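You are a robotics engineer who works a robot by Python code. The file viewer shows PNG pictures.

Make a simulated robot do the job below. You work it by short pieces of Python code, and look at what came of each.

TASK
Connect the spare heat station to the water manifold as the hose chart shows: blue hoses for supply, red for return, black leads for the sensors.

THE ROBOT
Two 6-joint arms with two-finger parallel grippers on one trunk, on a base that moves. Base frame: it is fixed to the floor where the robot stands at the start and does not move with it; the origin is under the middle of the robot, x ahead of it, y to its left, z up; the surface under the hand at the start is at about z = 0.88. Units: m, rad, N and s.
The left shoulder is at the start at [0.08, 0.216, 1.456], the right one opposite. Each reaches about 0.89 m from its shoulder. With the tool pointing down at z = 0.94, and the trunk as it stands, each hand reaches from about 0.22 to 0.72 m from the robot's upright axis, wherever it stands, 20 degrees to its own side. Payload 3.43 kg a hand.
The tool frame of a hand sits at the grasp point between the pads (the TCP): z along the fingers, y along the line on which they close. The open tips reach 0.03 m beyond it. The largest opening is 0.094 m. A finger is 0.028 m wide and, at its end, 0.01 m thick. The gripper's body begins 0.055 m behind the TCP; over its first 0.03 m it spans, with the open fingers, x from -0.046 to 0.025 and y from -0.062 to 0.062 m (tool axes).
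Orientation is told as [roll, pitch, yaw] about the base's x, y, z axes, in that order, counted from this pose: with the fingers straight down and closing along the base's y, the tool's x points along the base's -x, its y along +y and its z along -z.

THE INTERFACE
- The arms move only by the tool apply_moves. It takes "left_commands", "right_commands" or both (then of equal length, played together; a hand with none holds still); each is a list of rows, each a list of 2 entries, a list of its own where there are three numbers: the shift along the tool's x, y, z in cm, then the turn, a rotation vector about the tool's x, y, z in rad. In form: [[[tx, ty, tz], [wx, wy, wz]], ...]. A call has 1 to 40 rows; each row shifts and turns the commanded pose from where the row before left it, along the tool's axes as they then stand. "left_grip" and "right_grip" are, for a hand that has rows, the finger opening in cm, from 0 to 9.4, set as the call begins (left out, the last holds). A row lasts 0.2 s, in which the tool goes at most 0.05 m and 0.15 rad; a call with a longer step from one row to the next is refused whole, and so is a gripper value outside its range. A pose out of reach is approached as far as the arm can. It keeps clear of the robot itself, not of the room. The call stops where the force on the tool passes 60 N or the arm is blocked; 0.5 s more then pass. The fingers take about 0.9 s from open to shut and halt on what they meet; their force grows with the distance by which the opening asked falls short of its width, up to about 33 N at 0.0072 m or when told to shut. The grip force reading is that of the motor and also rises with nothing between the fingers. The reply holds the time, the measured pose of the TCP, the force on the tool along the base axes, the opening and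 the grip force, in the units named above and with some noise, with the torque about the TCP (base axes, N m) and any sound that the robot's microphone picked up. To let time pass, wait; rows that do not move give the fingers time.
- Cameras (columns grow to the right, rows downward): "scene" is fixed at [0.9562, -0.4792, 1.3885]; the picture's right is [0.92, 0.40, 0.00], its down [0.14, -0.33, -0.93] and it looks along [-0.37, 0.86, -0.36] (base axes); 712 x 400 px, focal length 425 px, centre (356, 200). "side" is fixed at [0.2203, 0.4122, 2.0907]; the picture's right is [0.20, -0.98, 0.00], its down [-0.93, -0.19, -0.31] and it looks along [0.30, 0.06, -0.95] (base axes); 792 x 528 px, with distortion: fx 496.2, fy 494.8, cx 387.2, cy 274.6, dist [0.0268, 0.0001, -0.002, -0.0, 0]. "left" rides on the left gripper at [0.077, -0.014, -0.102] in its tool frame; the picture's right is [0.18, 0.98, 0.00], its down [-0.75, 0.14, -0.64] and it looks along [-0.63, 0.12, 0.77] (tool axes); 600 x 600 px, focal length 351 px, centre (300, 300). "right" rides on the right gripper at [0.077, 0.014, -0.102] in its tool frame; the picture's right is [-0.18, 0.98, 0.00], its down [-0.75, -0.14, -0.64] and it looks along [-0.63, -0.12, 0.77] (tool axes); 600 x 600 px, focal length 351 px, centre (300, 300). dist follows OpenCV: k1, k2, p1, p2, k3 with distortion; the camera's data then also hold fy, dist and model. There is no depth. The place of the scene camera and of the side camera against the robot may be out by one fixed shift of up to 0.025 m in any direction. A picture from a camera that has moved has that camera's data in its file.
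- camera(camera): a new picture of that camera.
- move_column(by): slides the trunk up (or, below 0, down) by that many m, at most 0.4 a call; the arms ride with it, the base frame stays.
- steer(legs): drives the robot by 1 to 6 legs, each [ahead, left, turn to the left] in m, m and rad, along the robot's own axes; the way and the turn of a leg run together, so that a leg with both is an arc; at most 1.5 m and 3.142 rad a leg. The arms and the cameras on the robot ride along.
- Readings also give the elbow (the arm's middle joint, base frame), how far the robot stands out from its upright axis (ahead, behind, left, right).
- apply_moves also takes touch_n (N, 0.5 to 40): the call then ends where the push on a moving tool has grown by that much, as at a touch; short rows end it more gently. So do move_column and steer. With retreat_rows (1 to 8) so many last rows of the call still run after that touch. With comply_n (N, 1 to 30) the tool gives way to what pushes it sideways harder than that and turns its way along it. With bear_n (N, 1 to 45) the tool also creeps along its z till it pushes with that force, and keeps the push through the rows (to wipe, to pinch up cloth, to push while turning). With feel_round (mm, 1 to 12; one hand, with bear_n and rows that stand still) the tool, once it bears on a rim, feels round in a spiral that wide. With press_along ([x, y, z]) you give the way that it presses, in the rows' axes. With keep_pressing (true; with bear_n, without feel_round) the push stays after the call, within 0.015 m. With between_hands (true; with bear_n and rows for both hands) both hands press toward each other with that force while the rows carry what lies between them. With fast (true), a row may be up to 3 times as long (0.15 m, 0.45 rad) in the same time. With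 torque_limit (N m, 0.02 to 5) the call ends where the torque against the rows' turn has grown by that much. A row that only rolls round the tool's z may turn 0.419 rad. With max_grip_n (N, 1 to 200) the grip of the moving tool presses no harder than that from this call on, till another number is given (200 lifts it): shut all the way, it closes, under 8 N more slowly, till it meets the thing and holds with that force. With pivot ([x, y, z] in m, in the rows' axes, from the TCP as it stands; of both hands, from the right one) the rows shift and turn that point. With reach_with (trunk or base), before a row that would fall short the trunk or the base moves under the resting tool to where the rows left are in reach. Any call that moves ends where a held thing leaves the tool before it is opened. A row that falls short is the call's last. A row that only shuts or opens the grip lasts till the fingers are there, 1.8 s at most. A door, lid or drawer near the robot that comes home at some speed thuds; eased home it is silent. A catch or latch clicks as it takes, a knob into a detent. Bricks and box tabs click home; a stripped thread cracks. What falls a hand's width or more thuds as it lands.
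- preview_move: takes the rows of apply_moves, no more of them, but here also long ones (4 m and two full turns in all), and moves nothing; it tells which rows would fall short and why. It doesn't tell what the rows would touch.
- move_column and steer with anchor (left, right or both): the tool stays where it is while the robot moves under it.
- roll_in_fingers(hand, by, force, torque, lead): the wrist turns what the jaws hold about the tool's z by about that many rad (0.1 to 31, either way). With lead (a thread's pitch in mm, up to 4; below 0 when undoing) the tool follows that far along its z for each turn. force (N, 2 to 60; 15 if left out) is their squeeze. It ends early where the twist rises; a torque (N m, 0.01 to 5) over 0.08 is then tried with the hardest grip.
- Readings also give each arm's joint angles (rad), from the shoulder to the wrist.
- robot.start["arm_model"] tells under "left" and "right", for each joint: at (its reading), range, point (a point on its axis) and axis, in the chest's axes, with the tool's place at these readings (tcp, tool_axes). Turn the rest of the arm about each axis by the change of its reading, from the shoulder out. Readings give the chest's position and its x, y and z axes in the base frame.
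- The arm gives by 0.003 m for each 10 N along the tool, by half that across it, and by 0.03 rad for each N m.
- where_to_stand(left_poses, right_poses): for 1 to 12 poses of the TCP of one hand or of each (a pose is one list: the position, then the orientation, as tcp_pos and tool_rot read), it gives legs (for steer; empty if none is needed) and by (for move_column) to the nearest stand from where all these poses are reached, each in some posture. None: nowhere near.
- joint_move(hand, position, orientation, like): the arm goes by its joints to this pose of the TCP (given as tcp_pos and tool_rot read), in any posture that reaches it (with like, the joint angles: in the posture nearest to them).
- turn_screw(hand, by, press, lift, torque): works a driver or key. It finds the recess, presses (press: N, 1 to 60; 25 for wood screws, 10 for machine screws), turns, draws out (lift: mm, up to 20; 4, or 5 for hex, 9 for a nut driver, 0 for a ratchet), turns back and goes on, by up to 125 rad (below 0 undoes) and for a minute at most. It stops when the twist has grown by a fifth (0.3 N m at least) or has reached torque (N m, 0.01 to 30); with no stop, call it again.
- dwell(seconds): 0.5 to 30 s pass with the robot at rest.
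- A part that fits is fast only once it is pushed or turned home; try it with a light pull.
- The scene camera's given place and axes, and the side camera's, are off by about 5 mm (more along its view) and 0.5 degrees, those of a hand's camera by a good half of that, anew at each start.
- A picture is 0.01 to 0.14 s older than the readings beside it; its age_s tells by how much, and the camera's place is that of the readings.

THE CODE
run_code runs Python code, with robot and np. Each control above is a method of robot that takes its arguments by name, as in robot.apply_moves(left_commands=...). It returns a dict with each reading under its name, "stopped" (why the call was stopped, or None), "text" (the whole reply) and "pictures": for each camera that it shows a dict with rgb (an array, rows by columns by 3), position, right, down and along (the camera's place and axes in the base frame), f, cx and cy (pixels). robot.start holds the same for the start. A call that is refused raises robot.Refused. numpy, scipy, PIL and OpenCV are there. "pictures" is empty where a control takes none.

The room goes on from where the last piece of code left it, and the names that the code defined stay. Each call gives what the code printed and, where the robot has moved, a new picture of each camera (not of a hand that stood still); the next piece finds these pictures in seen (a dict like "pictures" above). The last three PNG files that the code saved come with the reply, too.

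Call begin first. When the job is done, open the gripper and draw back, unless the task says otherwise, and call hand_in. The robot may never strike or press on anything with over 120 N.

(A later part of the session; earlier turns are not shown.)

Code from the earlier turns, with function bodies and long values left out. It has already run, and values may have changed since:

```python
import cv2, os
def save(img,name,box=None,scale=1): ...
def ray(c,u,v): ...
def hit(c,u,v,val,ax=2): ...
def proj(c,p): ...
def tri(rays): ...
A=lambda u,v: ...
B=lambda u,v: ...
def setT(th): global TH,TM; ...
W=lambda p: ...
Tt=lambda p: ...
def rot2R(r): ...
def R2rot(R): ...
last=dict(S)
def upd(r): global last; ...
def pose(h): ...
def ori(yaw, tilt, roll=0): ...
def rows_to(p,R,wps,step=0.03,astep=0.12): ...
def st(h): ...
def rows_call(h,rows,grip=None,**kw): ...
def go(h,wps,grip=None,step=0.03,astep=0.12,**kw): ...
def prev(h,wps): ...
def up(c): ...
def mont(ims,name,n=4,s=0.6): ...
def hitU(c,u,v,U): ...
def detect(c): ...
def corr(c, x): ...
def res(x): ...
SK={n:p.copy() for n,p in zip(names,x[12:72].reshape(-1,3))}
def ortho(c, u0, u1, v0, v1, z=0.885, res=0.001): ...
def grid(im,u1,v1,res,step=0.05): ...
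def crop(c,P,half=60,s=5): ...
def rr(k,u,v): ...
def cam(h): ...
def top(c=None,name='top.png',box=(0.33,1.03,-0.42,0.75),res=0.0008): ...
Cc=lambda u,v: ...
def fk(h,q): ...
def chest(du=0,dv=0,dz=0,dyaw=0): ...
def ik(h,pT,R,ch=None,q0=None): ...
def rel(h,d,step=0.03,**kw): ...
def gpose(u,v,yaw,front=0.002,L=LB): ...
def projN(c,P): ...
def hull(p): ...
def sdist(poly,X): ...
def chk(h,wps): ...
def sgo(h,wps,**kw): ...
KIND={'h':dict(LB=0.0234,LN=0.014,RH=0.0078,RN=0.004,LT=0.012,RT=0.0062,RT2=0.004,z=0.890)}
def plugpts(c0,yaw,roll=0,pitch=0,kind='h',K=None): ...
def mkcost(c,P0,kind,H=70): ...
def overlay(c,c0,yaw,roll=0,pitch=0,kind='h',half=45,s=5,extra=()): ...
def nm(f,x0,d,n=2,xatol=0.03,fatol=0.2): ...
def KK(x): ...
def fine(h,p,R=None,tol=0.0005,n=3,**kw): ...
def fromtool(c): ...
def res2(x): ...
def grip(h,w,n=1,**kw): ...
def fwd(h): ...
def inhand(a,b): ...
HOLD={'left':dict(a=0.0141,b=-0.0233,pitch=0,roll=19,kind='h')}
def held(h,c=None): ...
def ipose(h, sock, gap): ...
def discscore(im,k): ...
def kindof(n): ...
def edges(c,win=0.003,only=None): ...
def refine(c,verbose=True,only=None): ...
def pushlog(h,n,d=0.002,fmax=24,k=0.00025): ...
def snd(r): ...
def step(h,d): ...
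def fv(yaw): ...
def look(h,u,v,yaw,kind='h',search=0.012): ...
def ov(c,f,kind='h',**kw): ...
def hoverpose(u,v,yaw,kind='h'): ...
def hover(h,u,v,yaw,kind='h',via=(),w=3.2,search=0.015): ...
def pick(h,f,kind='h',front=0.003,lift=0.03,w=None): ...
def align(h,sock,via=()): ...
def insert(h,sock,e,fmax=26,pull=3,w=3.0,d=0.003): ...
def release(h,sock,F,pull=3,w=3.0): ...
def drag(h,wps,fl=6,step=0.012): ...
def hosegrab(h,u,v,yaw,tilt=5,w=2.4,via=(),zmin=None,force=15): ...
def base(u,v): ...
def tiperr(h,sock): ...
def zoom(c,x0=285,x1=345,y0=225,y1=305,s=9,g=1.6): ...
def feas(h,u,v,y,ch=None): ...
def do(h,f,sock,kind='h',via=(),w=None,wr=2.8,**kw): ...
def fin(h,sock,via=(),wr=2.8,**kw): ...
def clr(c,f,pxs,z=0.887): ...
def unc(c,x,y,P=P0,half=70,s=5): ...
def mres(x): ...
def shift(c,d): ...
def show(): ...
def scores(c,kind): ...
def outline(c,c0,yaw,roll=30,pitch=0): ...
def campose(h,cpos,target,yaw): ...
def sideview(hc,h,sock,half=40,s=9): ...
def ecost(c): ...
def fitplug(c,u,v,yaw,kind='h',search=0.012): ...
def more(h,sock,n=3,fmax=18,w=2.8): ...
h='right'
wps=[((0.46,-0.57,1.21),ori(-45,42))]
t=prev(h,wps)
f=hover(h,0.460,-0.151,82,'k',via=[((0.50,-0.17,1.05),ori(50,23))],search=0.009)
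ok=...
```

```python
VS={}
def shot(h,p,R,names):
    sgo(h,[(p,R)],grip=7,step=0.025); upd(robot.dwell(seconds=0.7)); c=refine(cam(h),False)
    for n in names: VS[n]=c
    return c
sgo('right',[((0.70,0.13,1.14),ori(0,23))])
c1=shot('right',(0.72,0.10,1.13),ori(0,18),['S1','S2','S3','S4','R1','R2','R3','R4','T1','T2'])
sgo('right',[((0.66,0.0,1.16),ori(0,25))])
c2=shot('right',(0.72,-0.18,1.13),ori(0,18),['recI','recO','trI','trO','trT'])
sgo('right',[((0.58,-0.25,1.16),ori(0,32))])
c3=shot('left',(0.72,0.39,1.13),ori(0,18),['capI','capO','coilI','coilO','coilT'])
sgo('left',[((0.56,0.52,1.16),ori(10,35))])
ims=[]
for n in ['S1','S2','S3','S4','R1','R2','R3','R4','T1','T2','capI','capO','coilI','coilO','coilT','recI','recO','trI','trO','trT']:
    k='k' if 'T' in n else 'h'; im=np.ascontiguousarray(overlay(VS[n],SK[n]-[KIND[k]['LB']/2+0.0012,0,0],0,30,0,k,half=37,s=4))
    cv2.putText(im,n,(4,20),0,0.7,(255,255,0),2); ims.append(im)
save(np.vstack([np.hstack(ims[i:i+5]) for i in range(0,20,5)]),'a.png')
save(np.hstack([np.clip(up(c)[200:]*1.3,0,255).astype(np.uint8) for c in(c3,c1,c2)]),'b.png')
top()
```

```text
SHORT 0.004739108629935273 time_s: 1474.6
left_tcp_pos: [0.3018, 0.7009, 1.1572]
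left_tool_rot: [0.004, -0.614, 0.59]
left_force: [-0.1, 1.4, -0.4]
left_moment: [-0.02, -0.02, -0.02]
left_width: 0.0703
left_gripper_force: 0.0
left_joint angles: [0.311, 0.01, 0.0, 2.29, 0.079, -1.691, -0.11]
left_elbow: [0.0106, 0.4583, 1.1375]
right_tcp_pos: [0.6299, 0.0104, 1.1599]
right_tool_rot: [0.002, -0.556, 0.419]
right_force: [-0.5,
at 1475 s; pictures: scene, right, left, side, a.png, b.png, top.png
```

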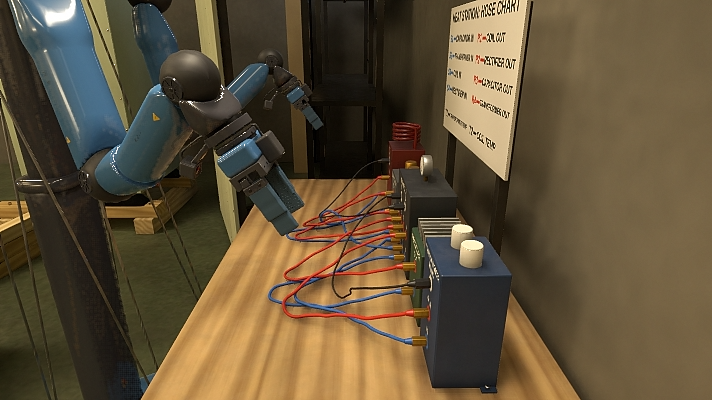

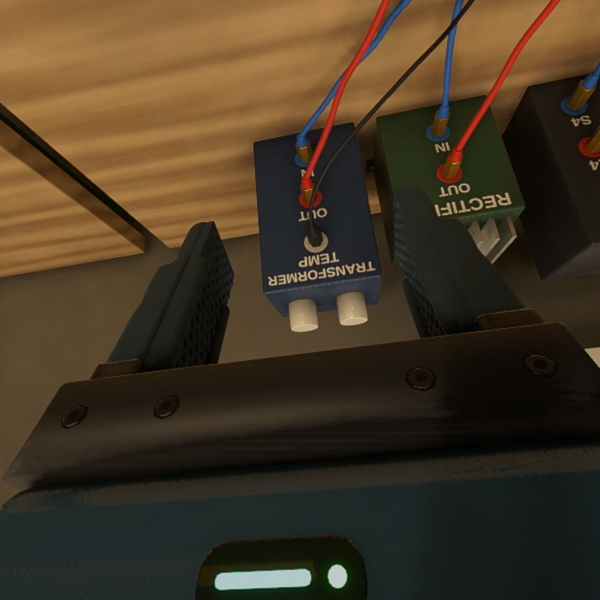

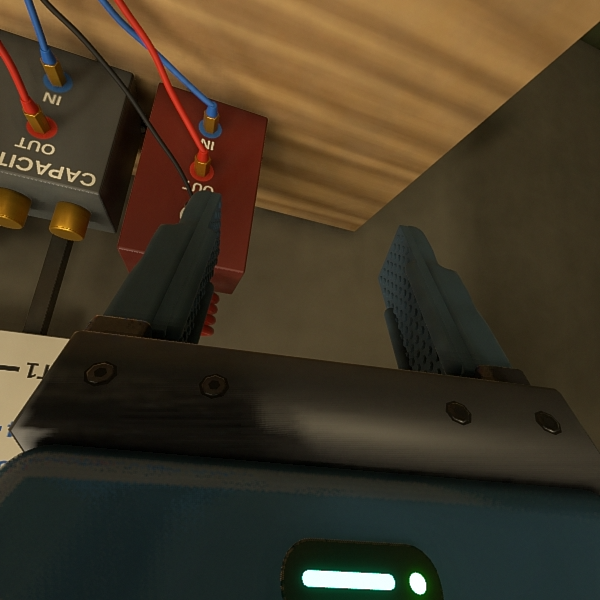

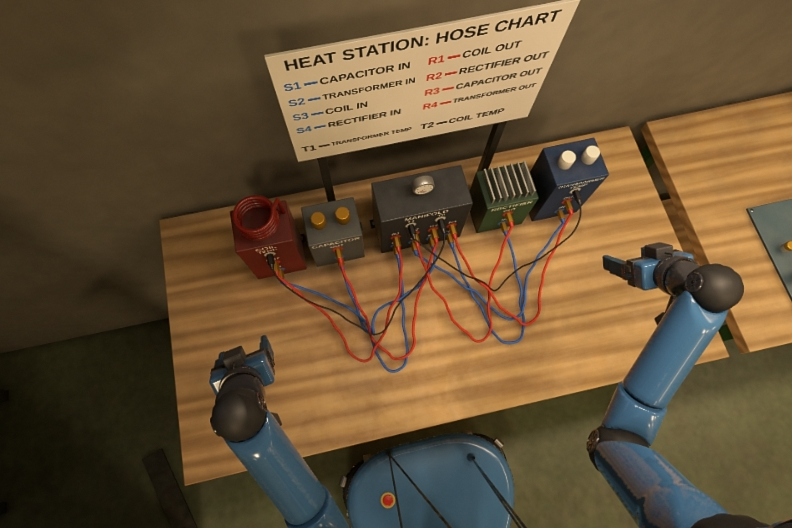

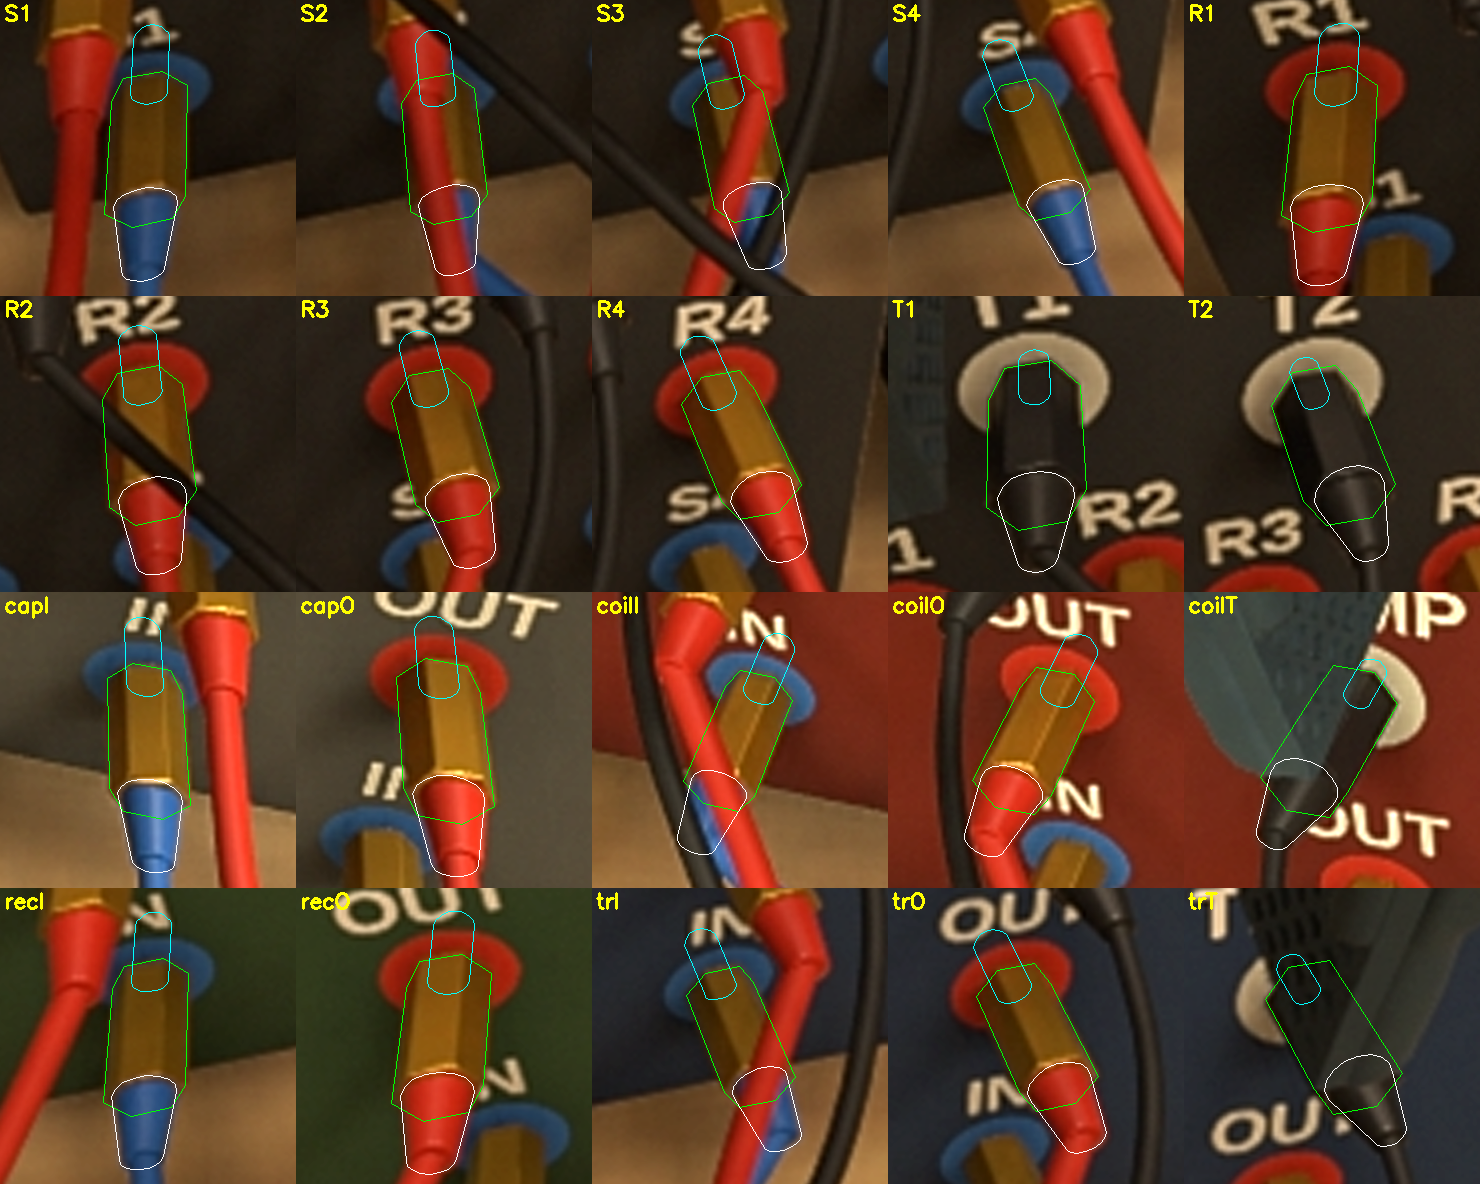

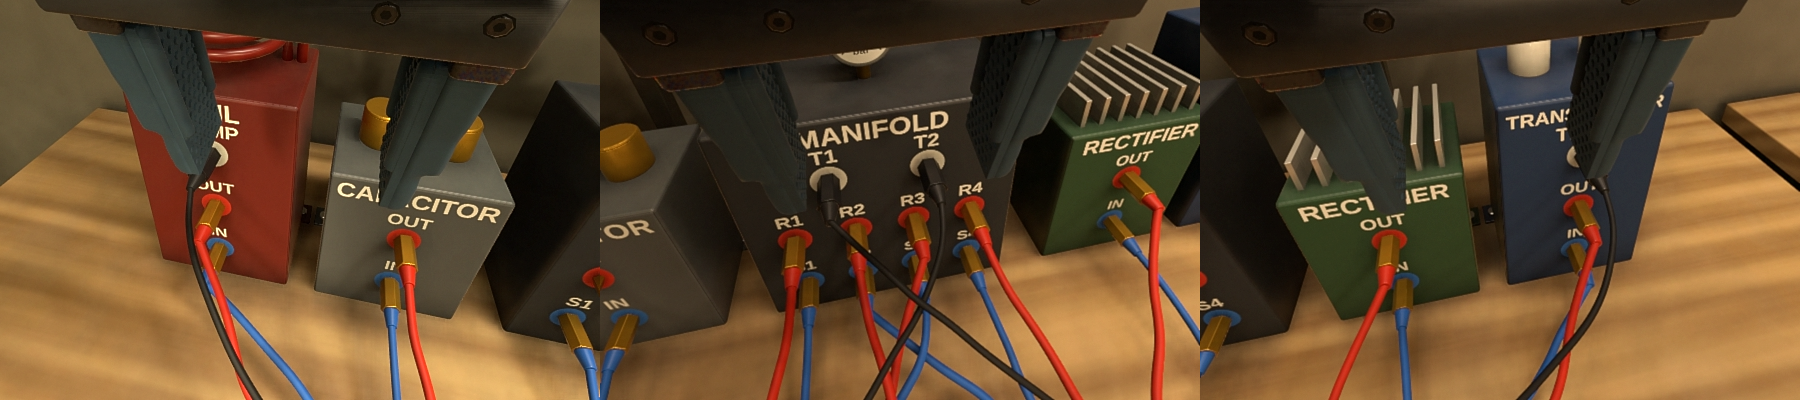

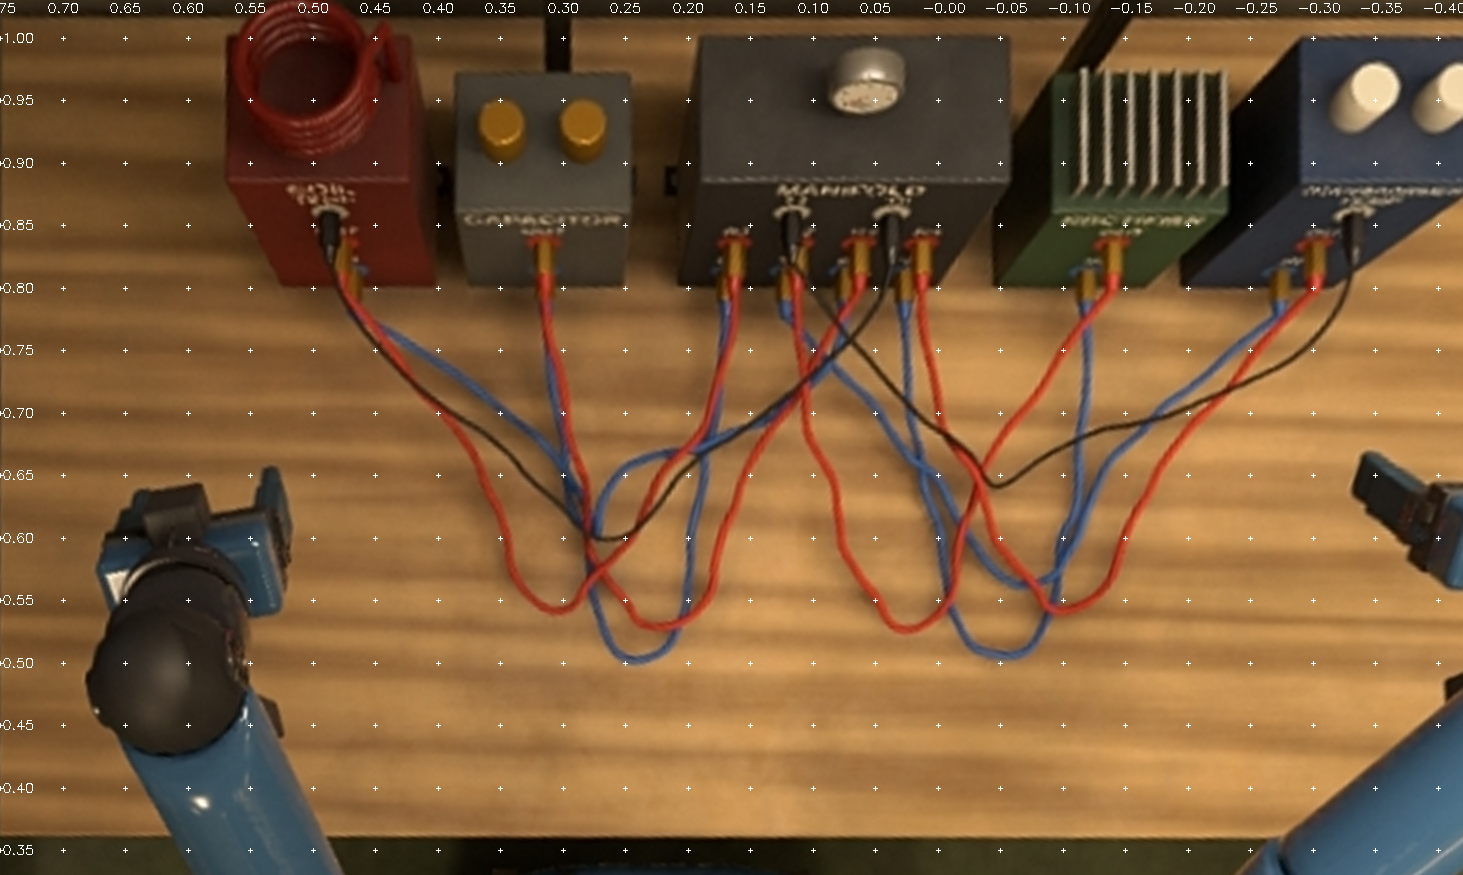

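```python
sgo('left',[((0.52,0.56,1.16),ori(15,38))],grip=9); sgo('right',[((0.52,-0.28,1.16),ori(-15,38))],grip=9)
base(-0.03,0.186)
r=upd(robot.dwell(seconds=5)); print(snd(r)); st('left'); st('right')
a=robot.start['pictures']['side']['rgb']; b=cam('side')['rgb']
save(np.vstack([cv2.resize(x[:470,140:],None,fx=1.7,fy=1.7,interpolation=cv2.INTER_CUBIC) for x in(a,b)]),'a.png')
```

```text
base [-0.0284  0.1875  0.    ] 0.432 None []
[]
left T[0.4128 0.5614 1.1591] yaw 15.4 tilt 37.8 F[-0.1 -0.5 -1. ] w 0.0903 gf 0.1 q [0.475, -0.079, 0.0, 2.372, 0.131, -1.644, -0.159] t 1483.4 stop None
right T[ 0.4126 -0.2806  1.1603] yaw -15.0 tilt 38.2 F[0.2 0.6 0.6] w 0.0896 gf 0.1 q [0.749, 0.056, 0.0, 2.218, 0.288, -1.66, -0.367] t 1483.4 stop None
at 1483 s; pictures: scene, right, left, side, a.png
```

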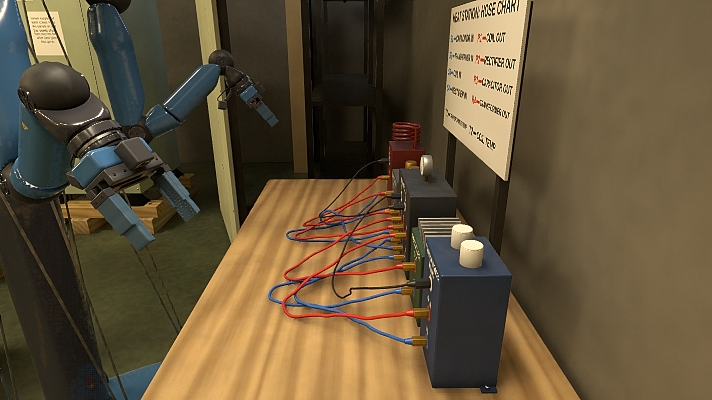

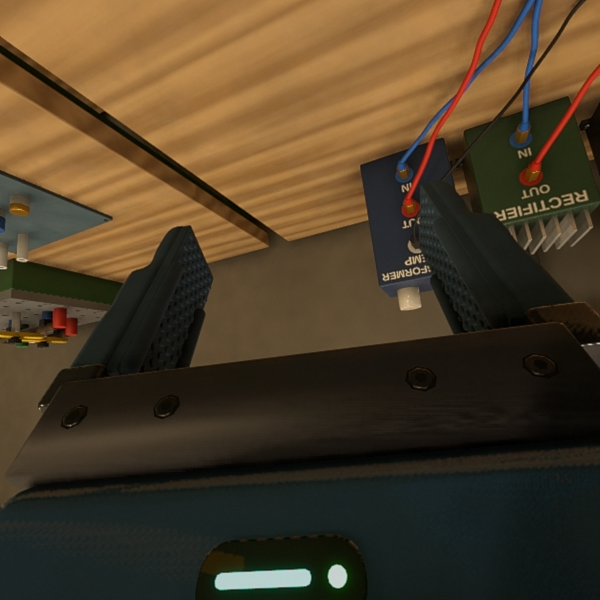

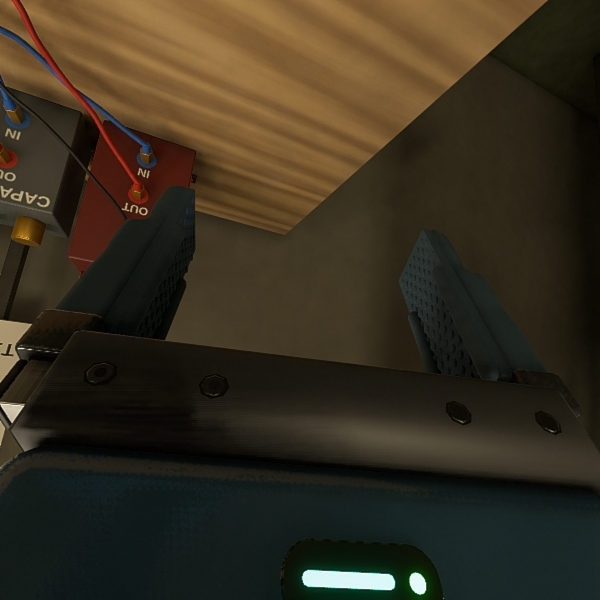

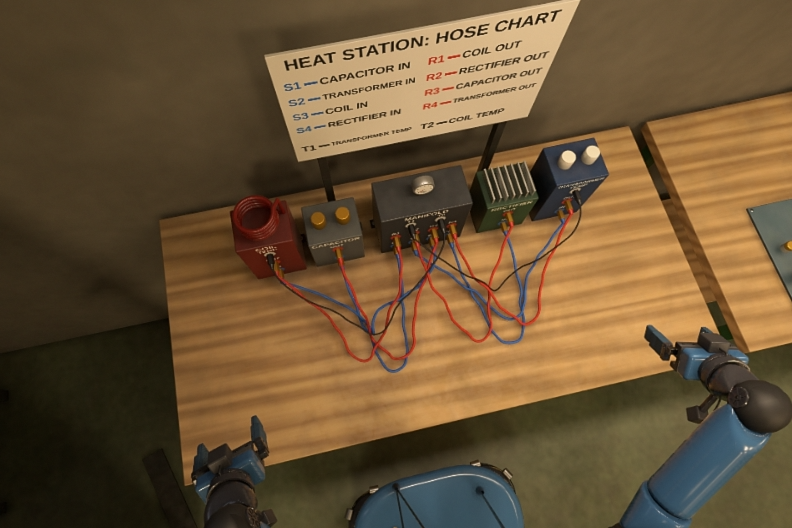

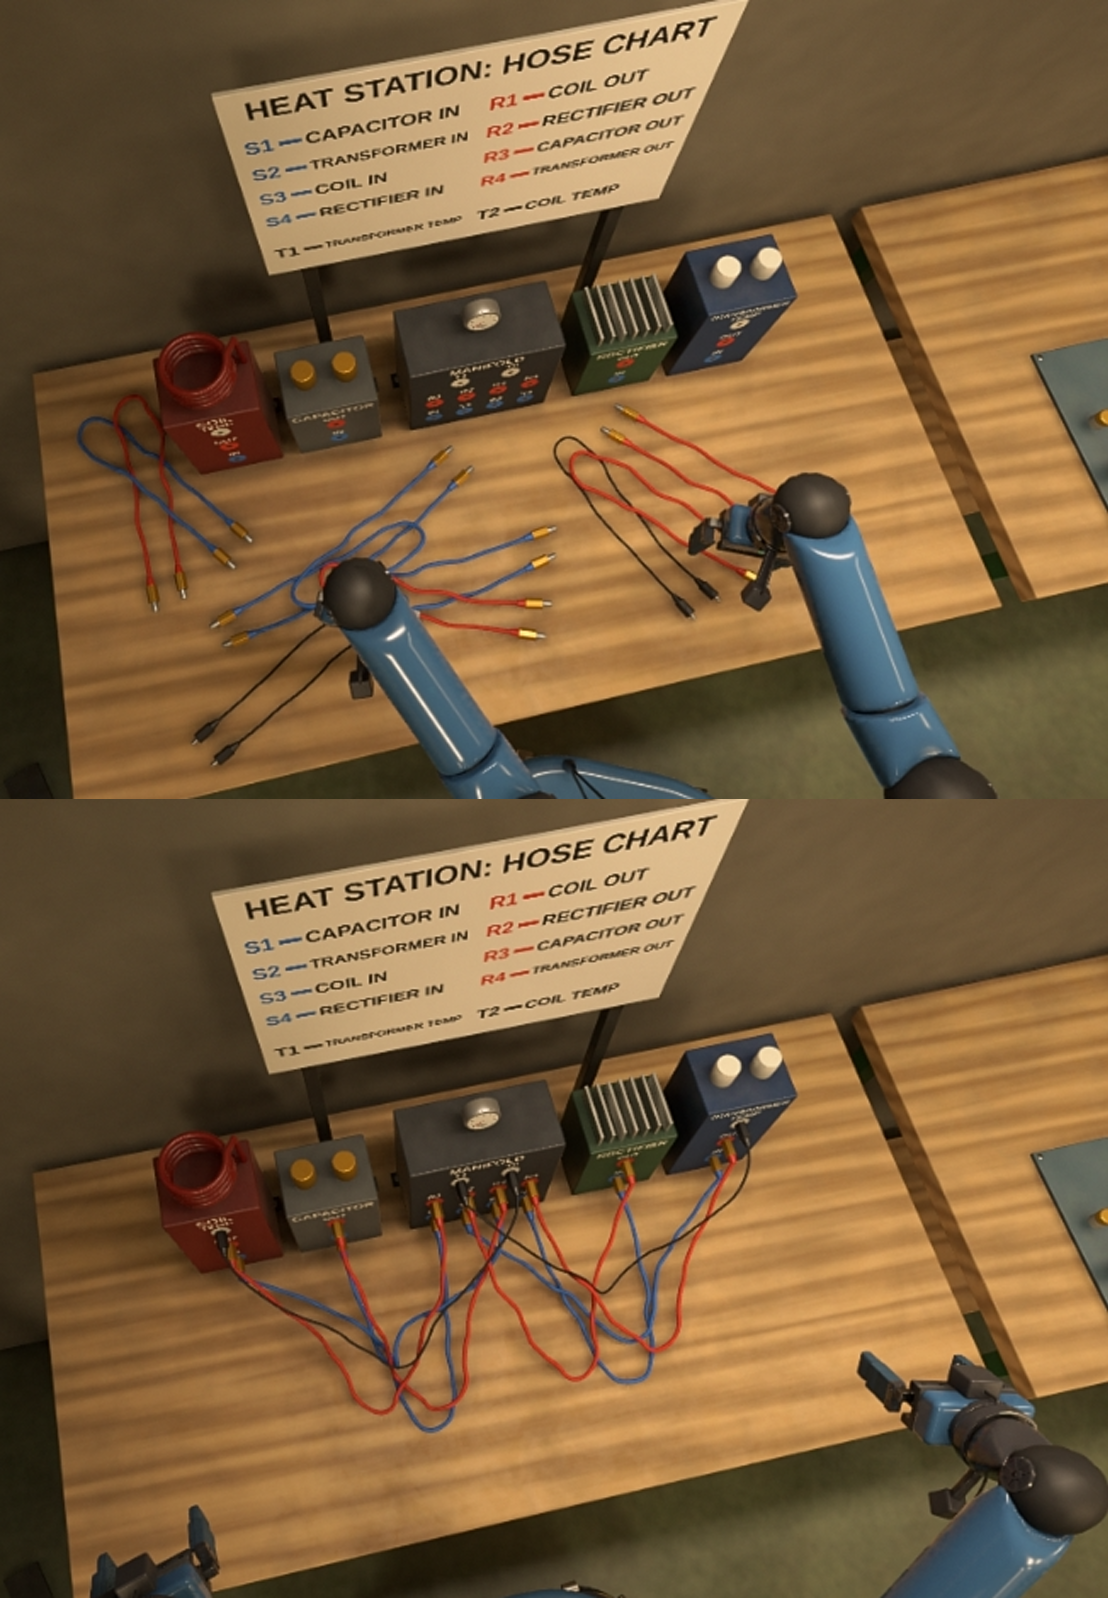

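Request:
hand_in()

```text
Handed in.
```

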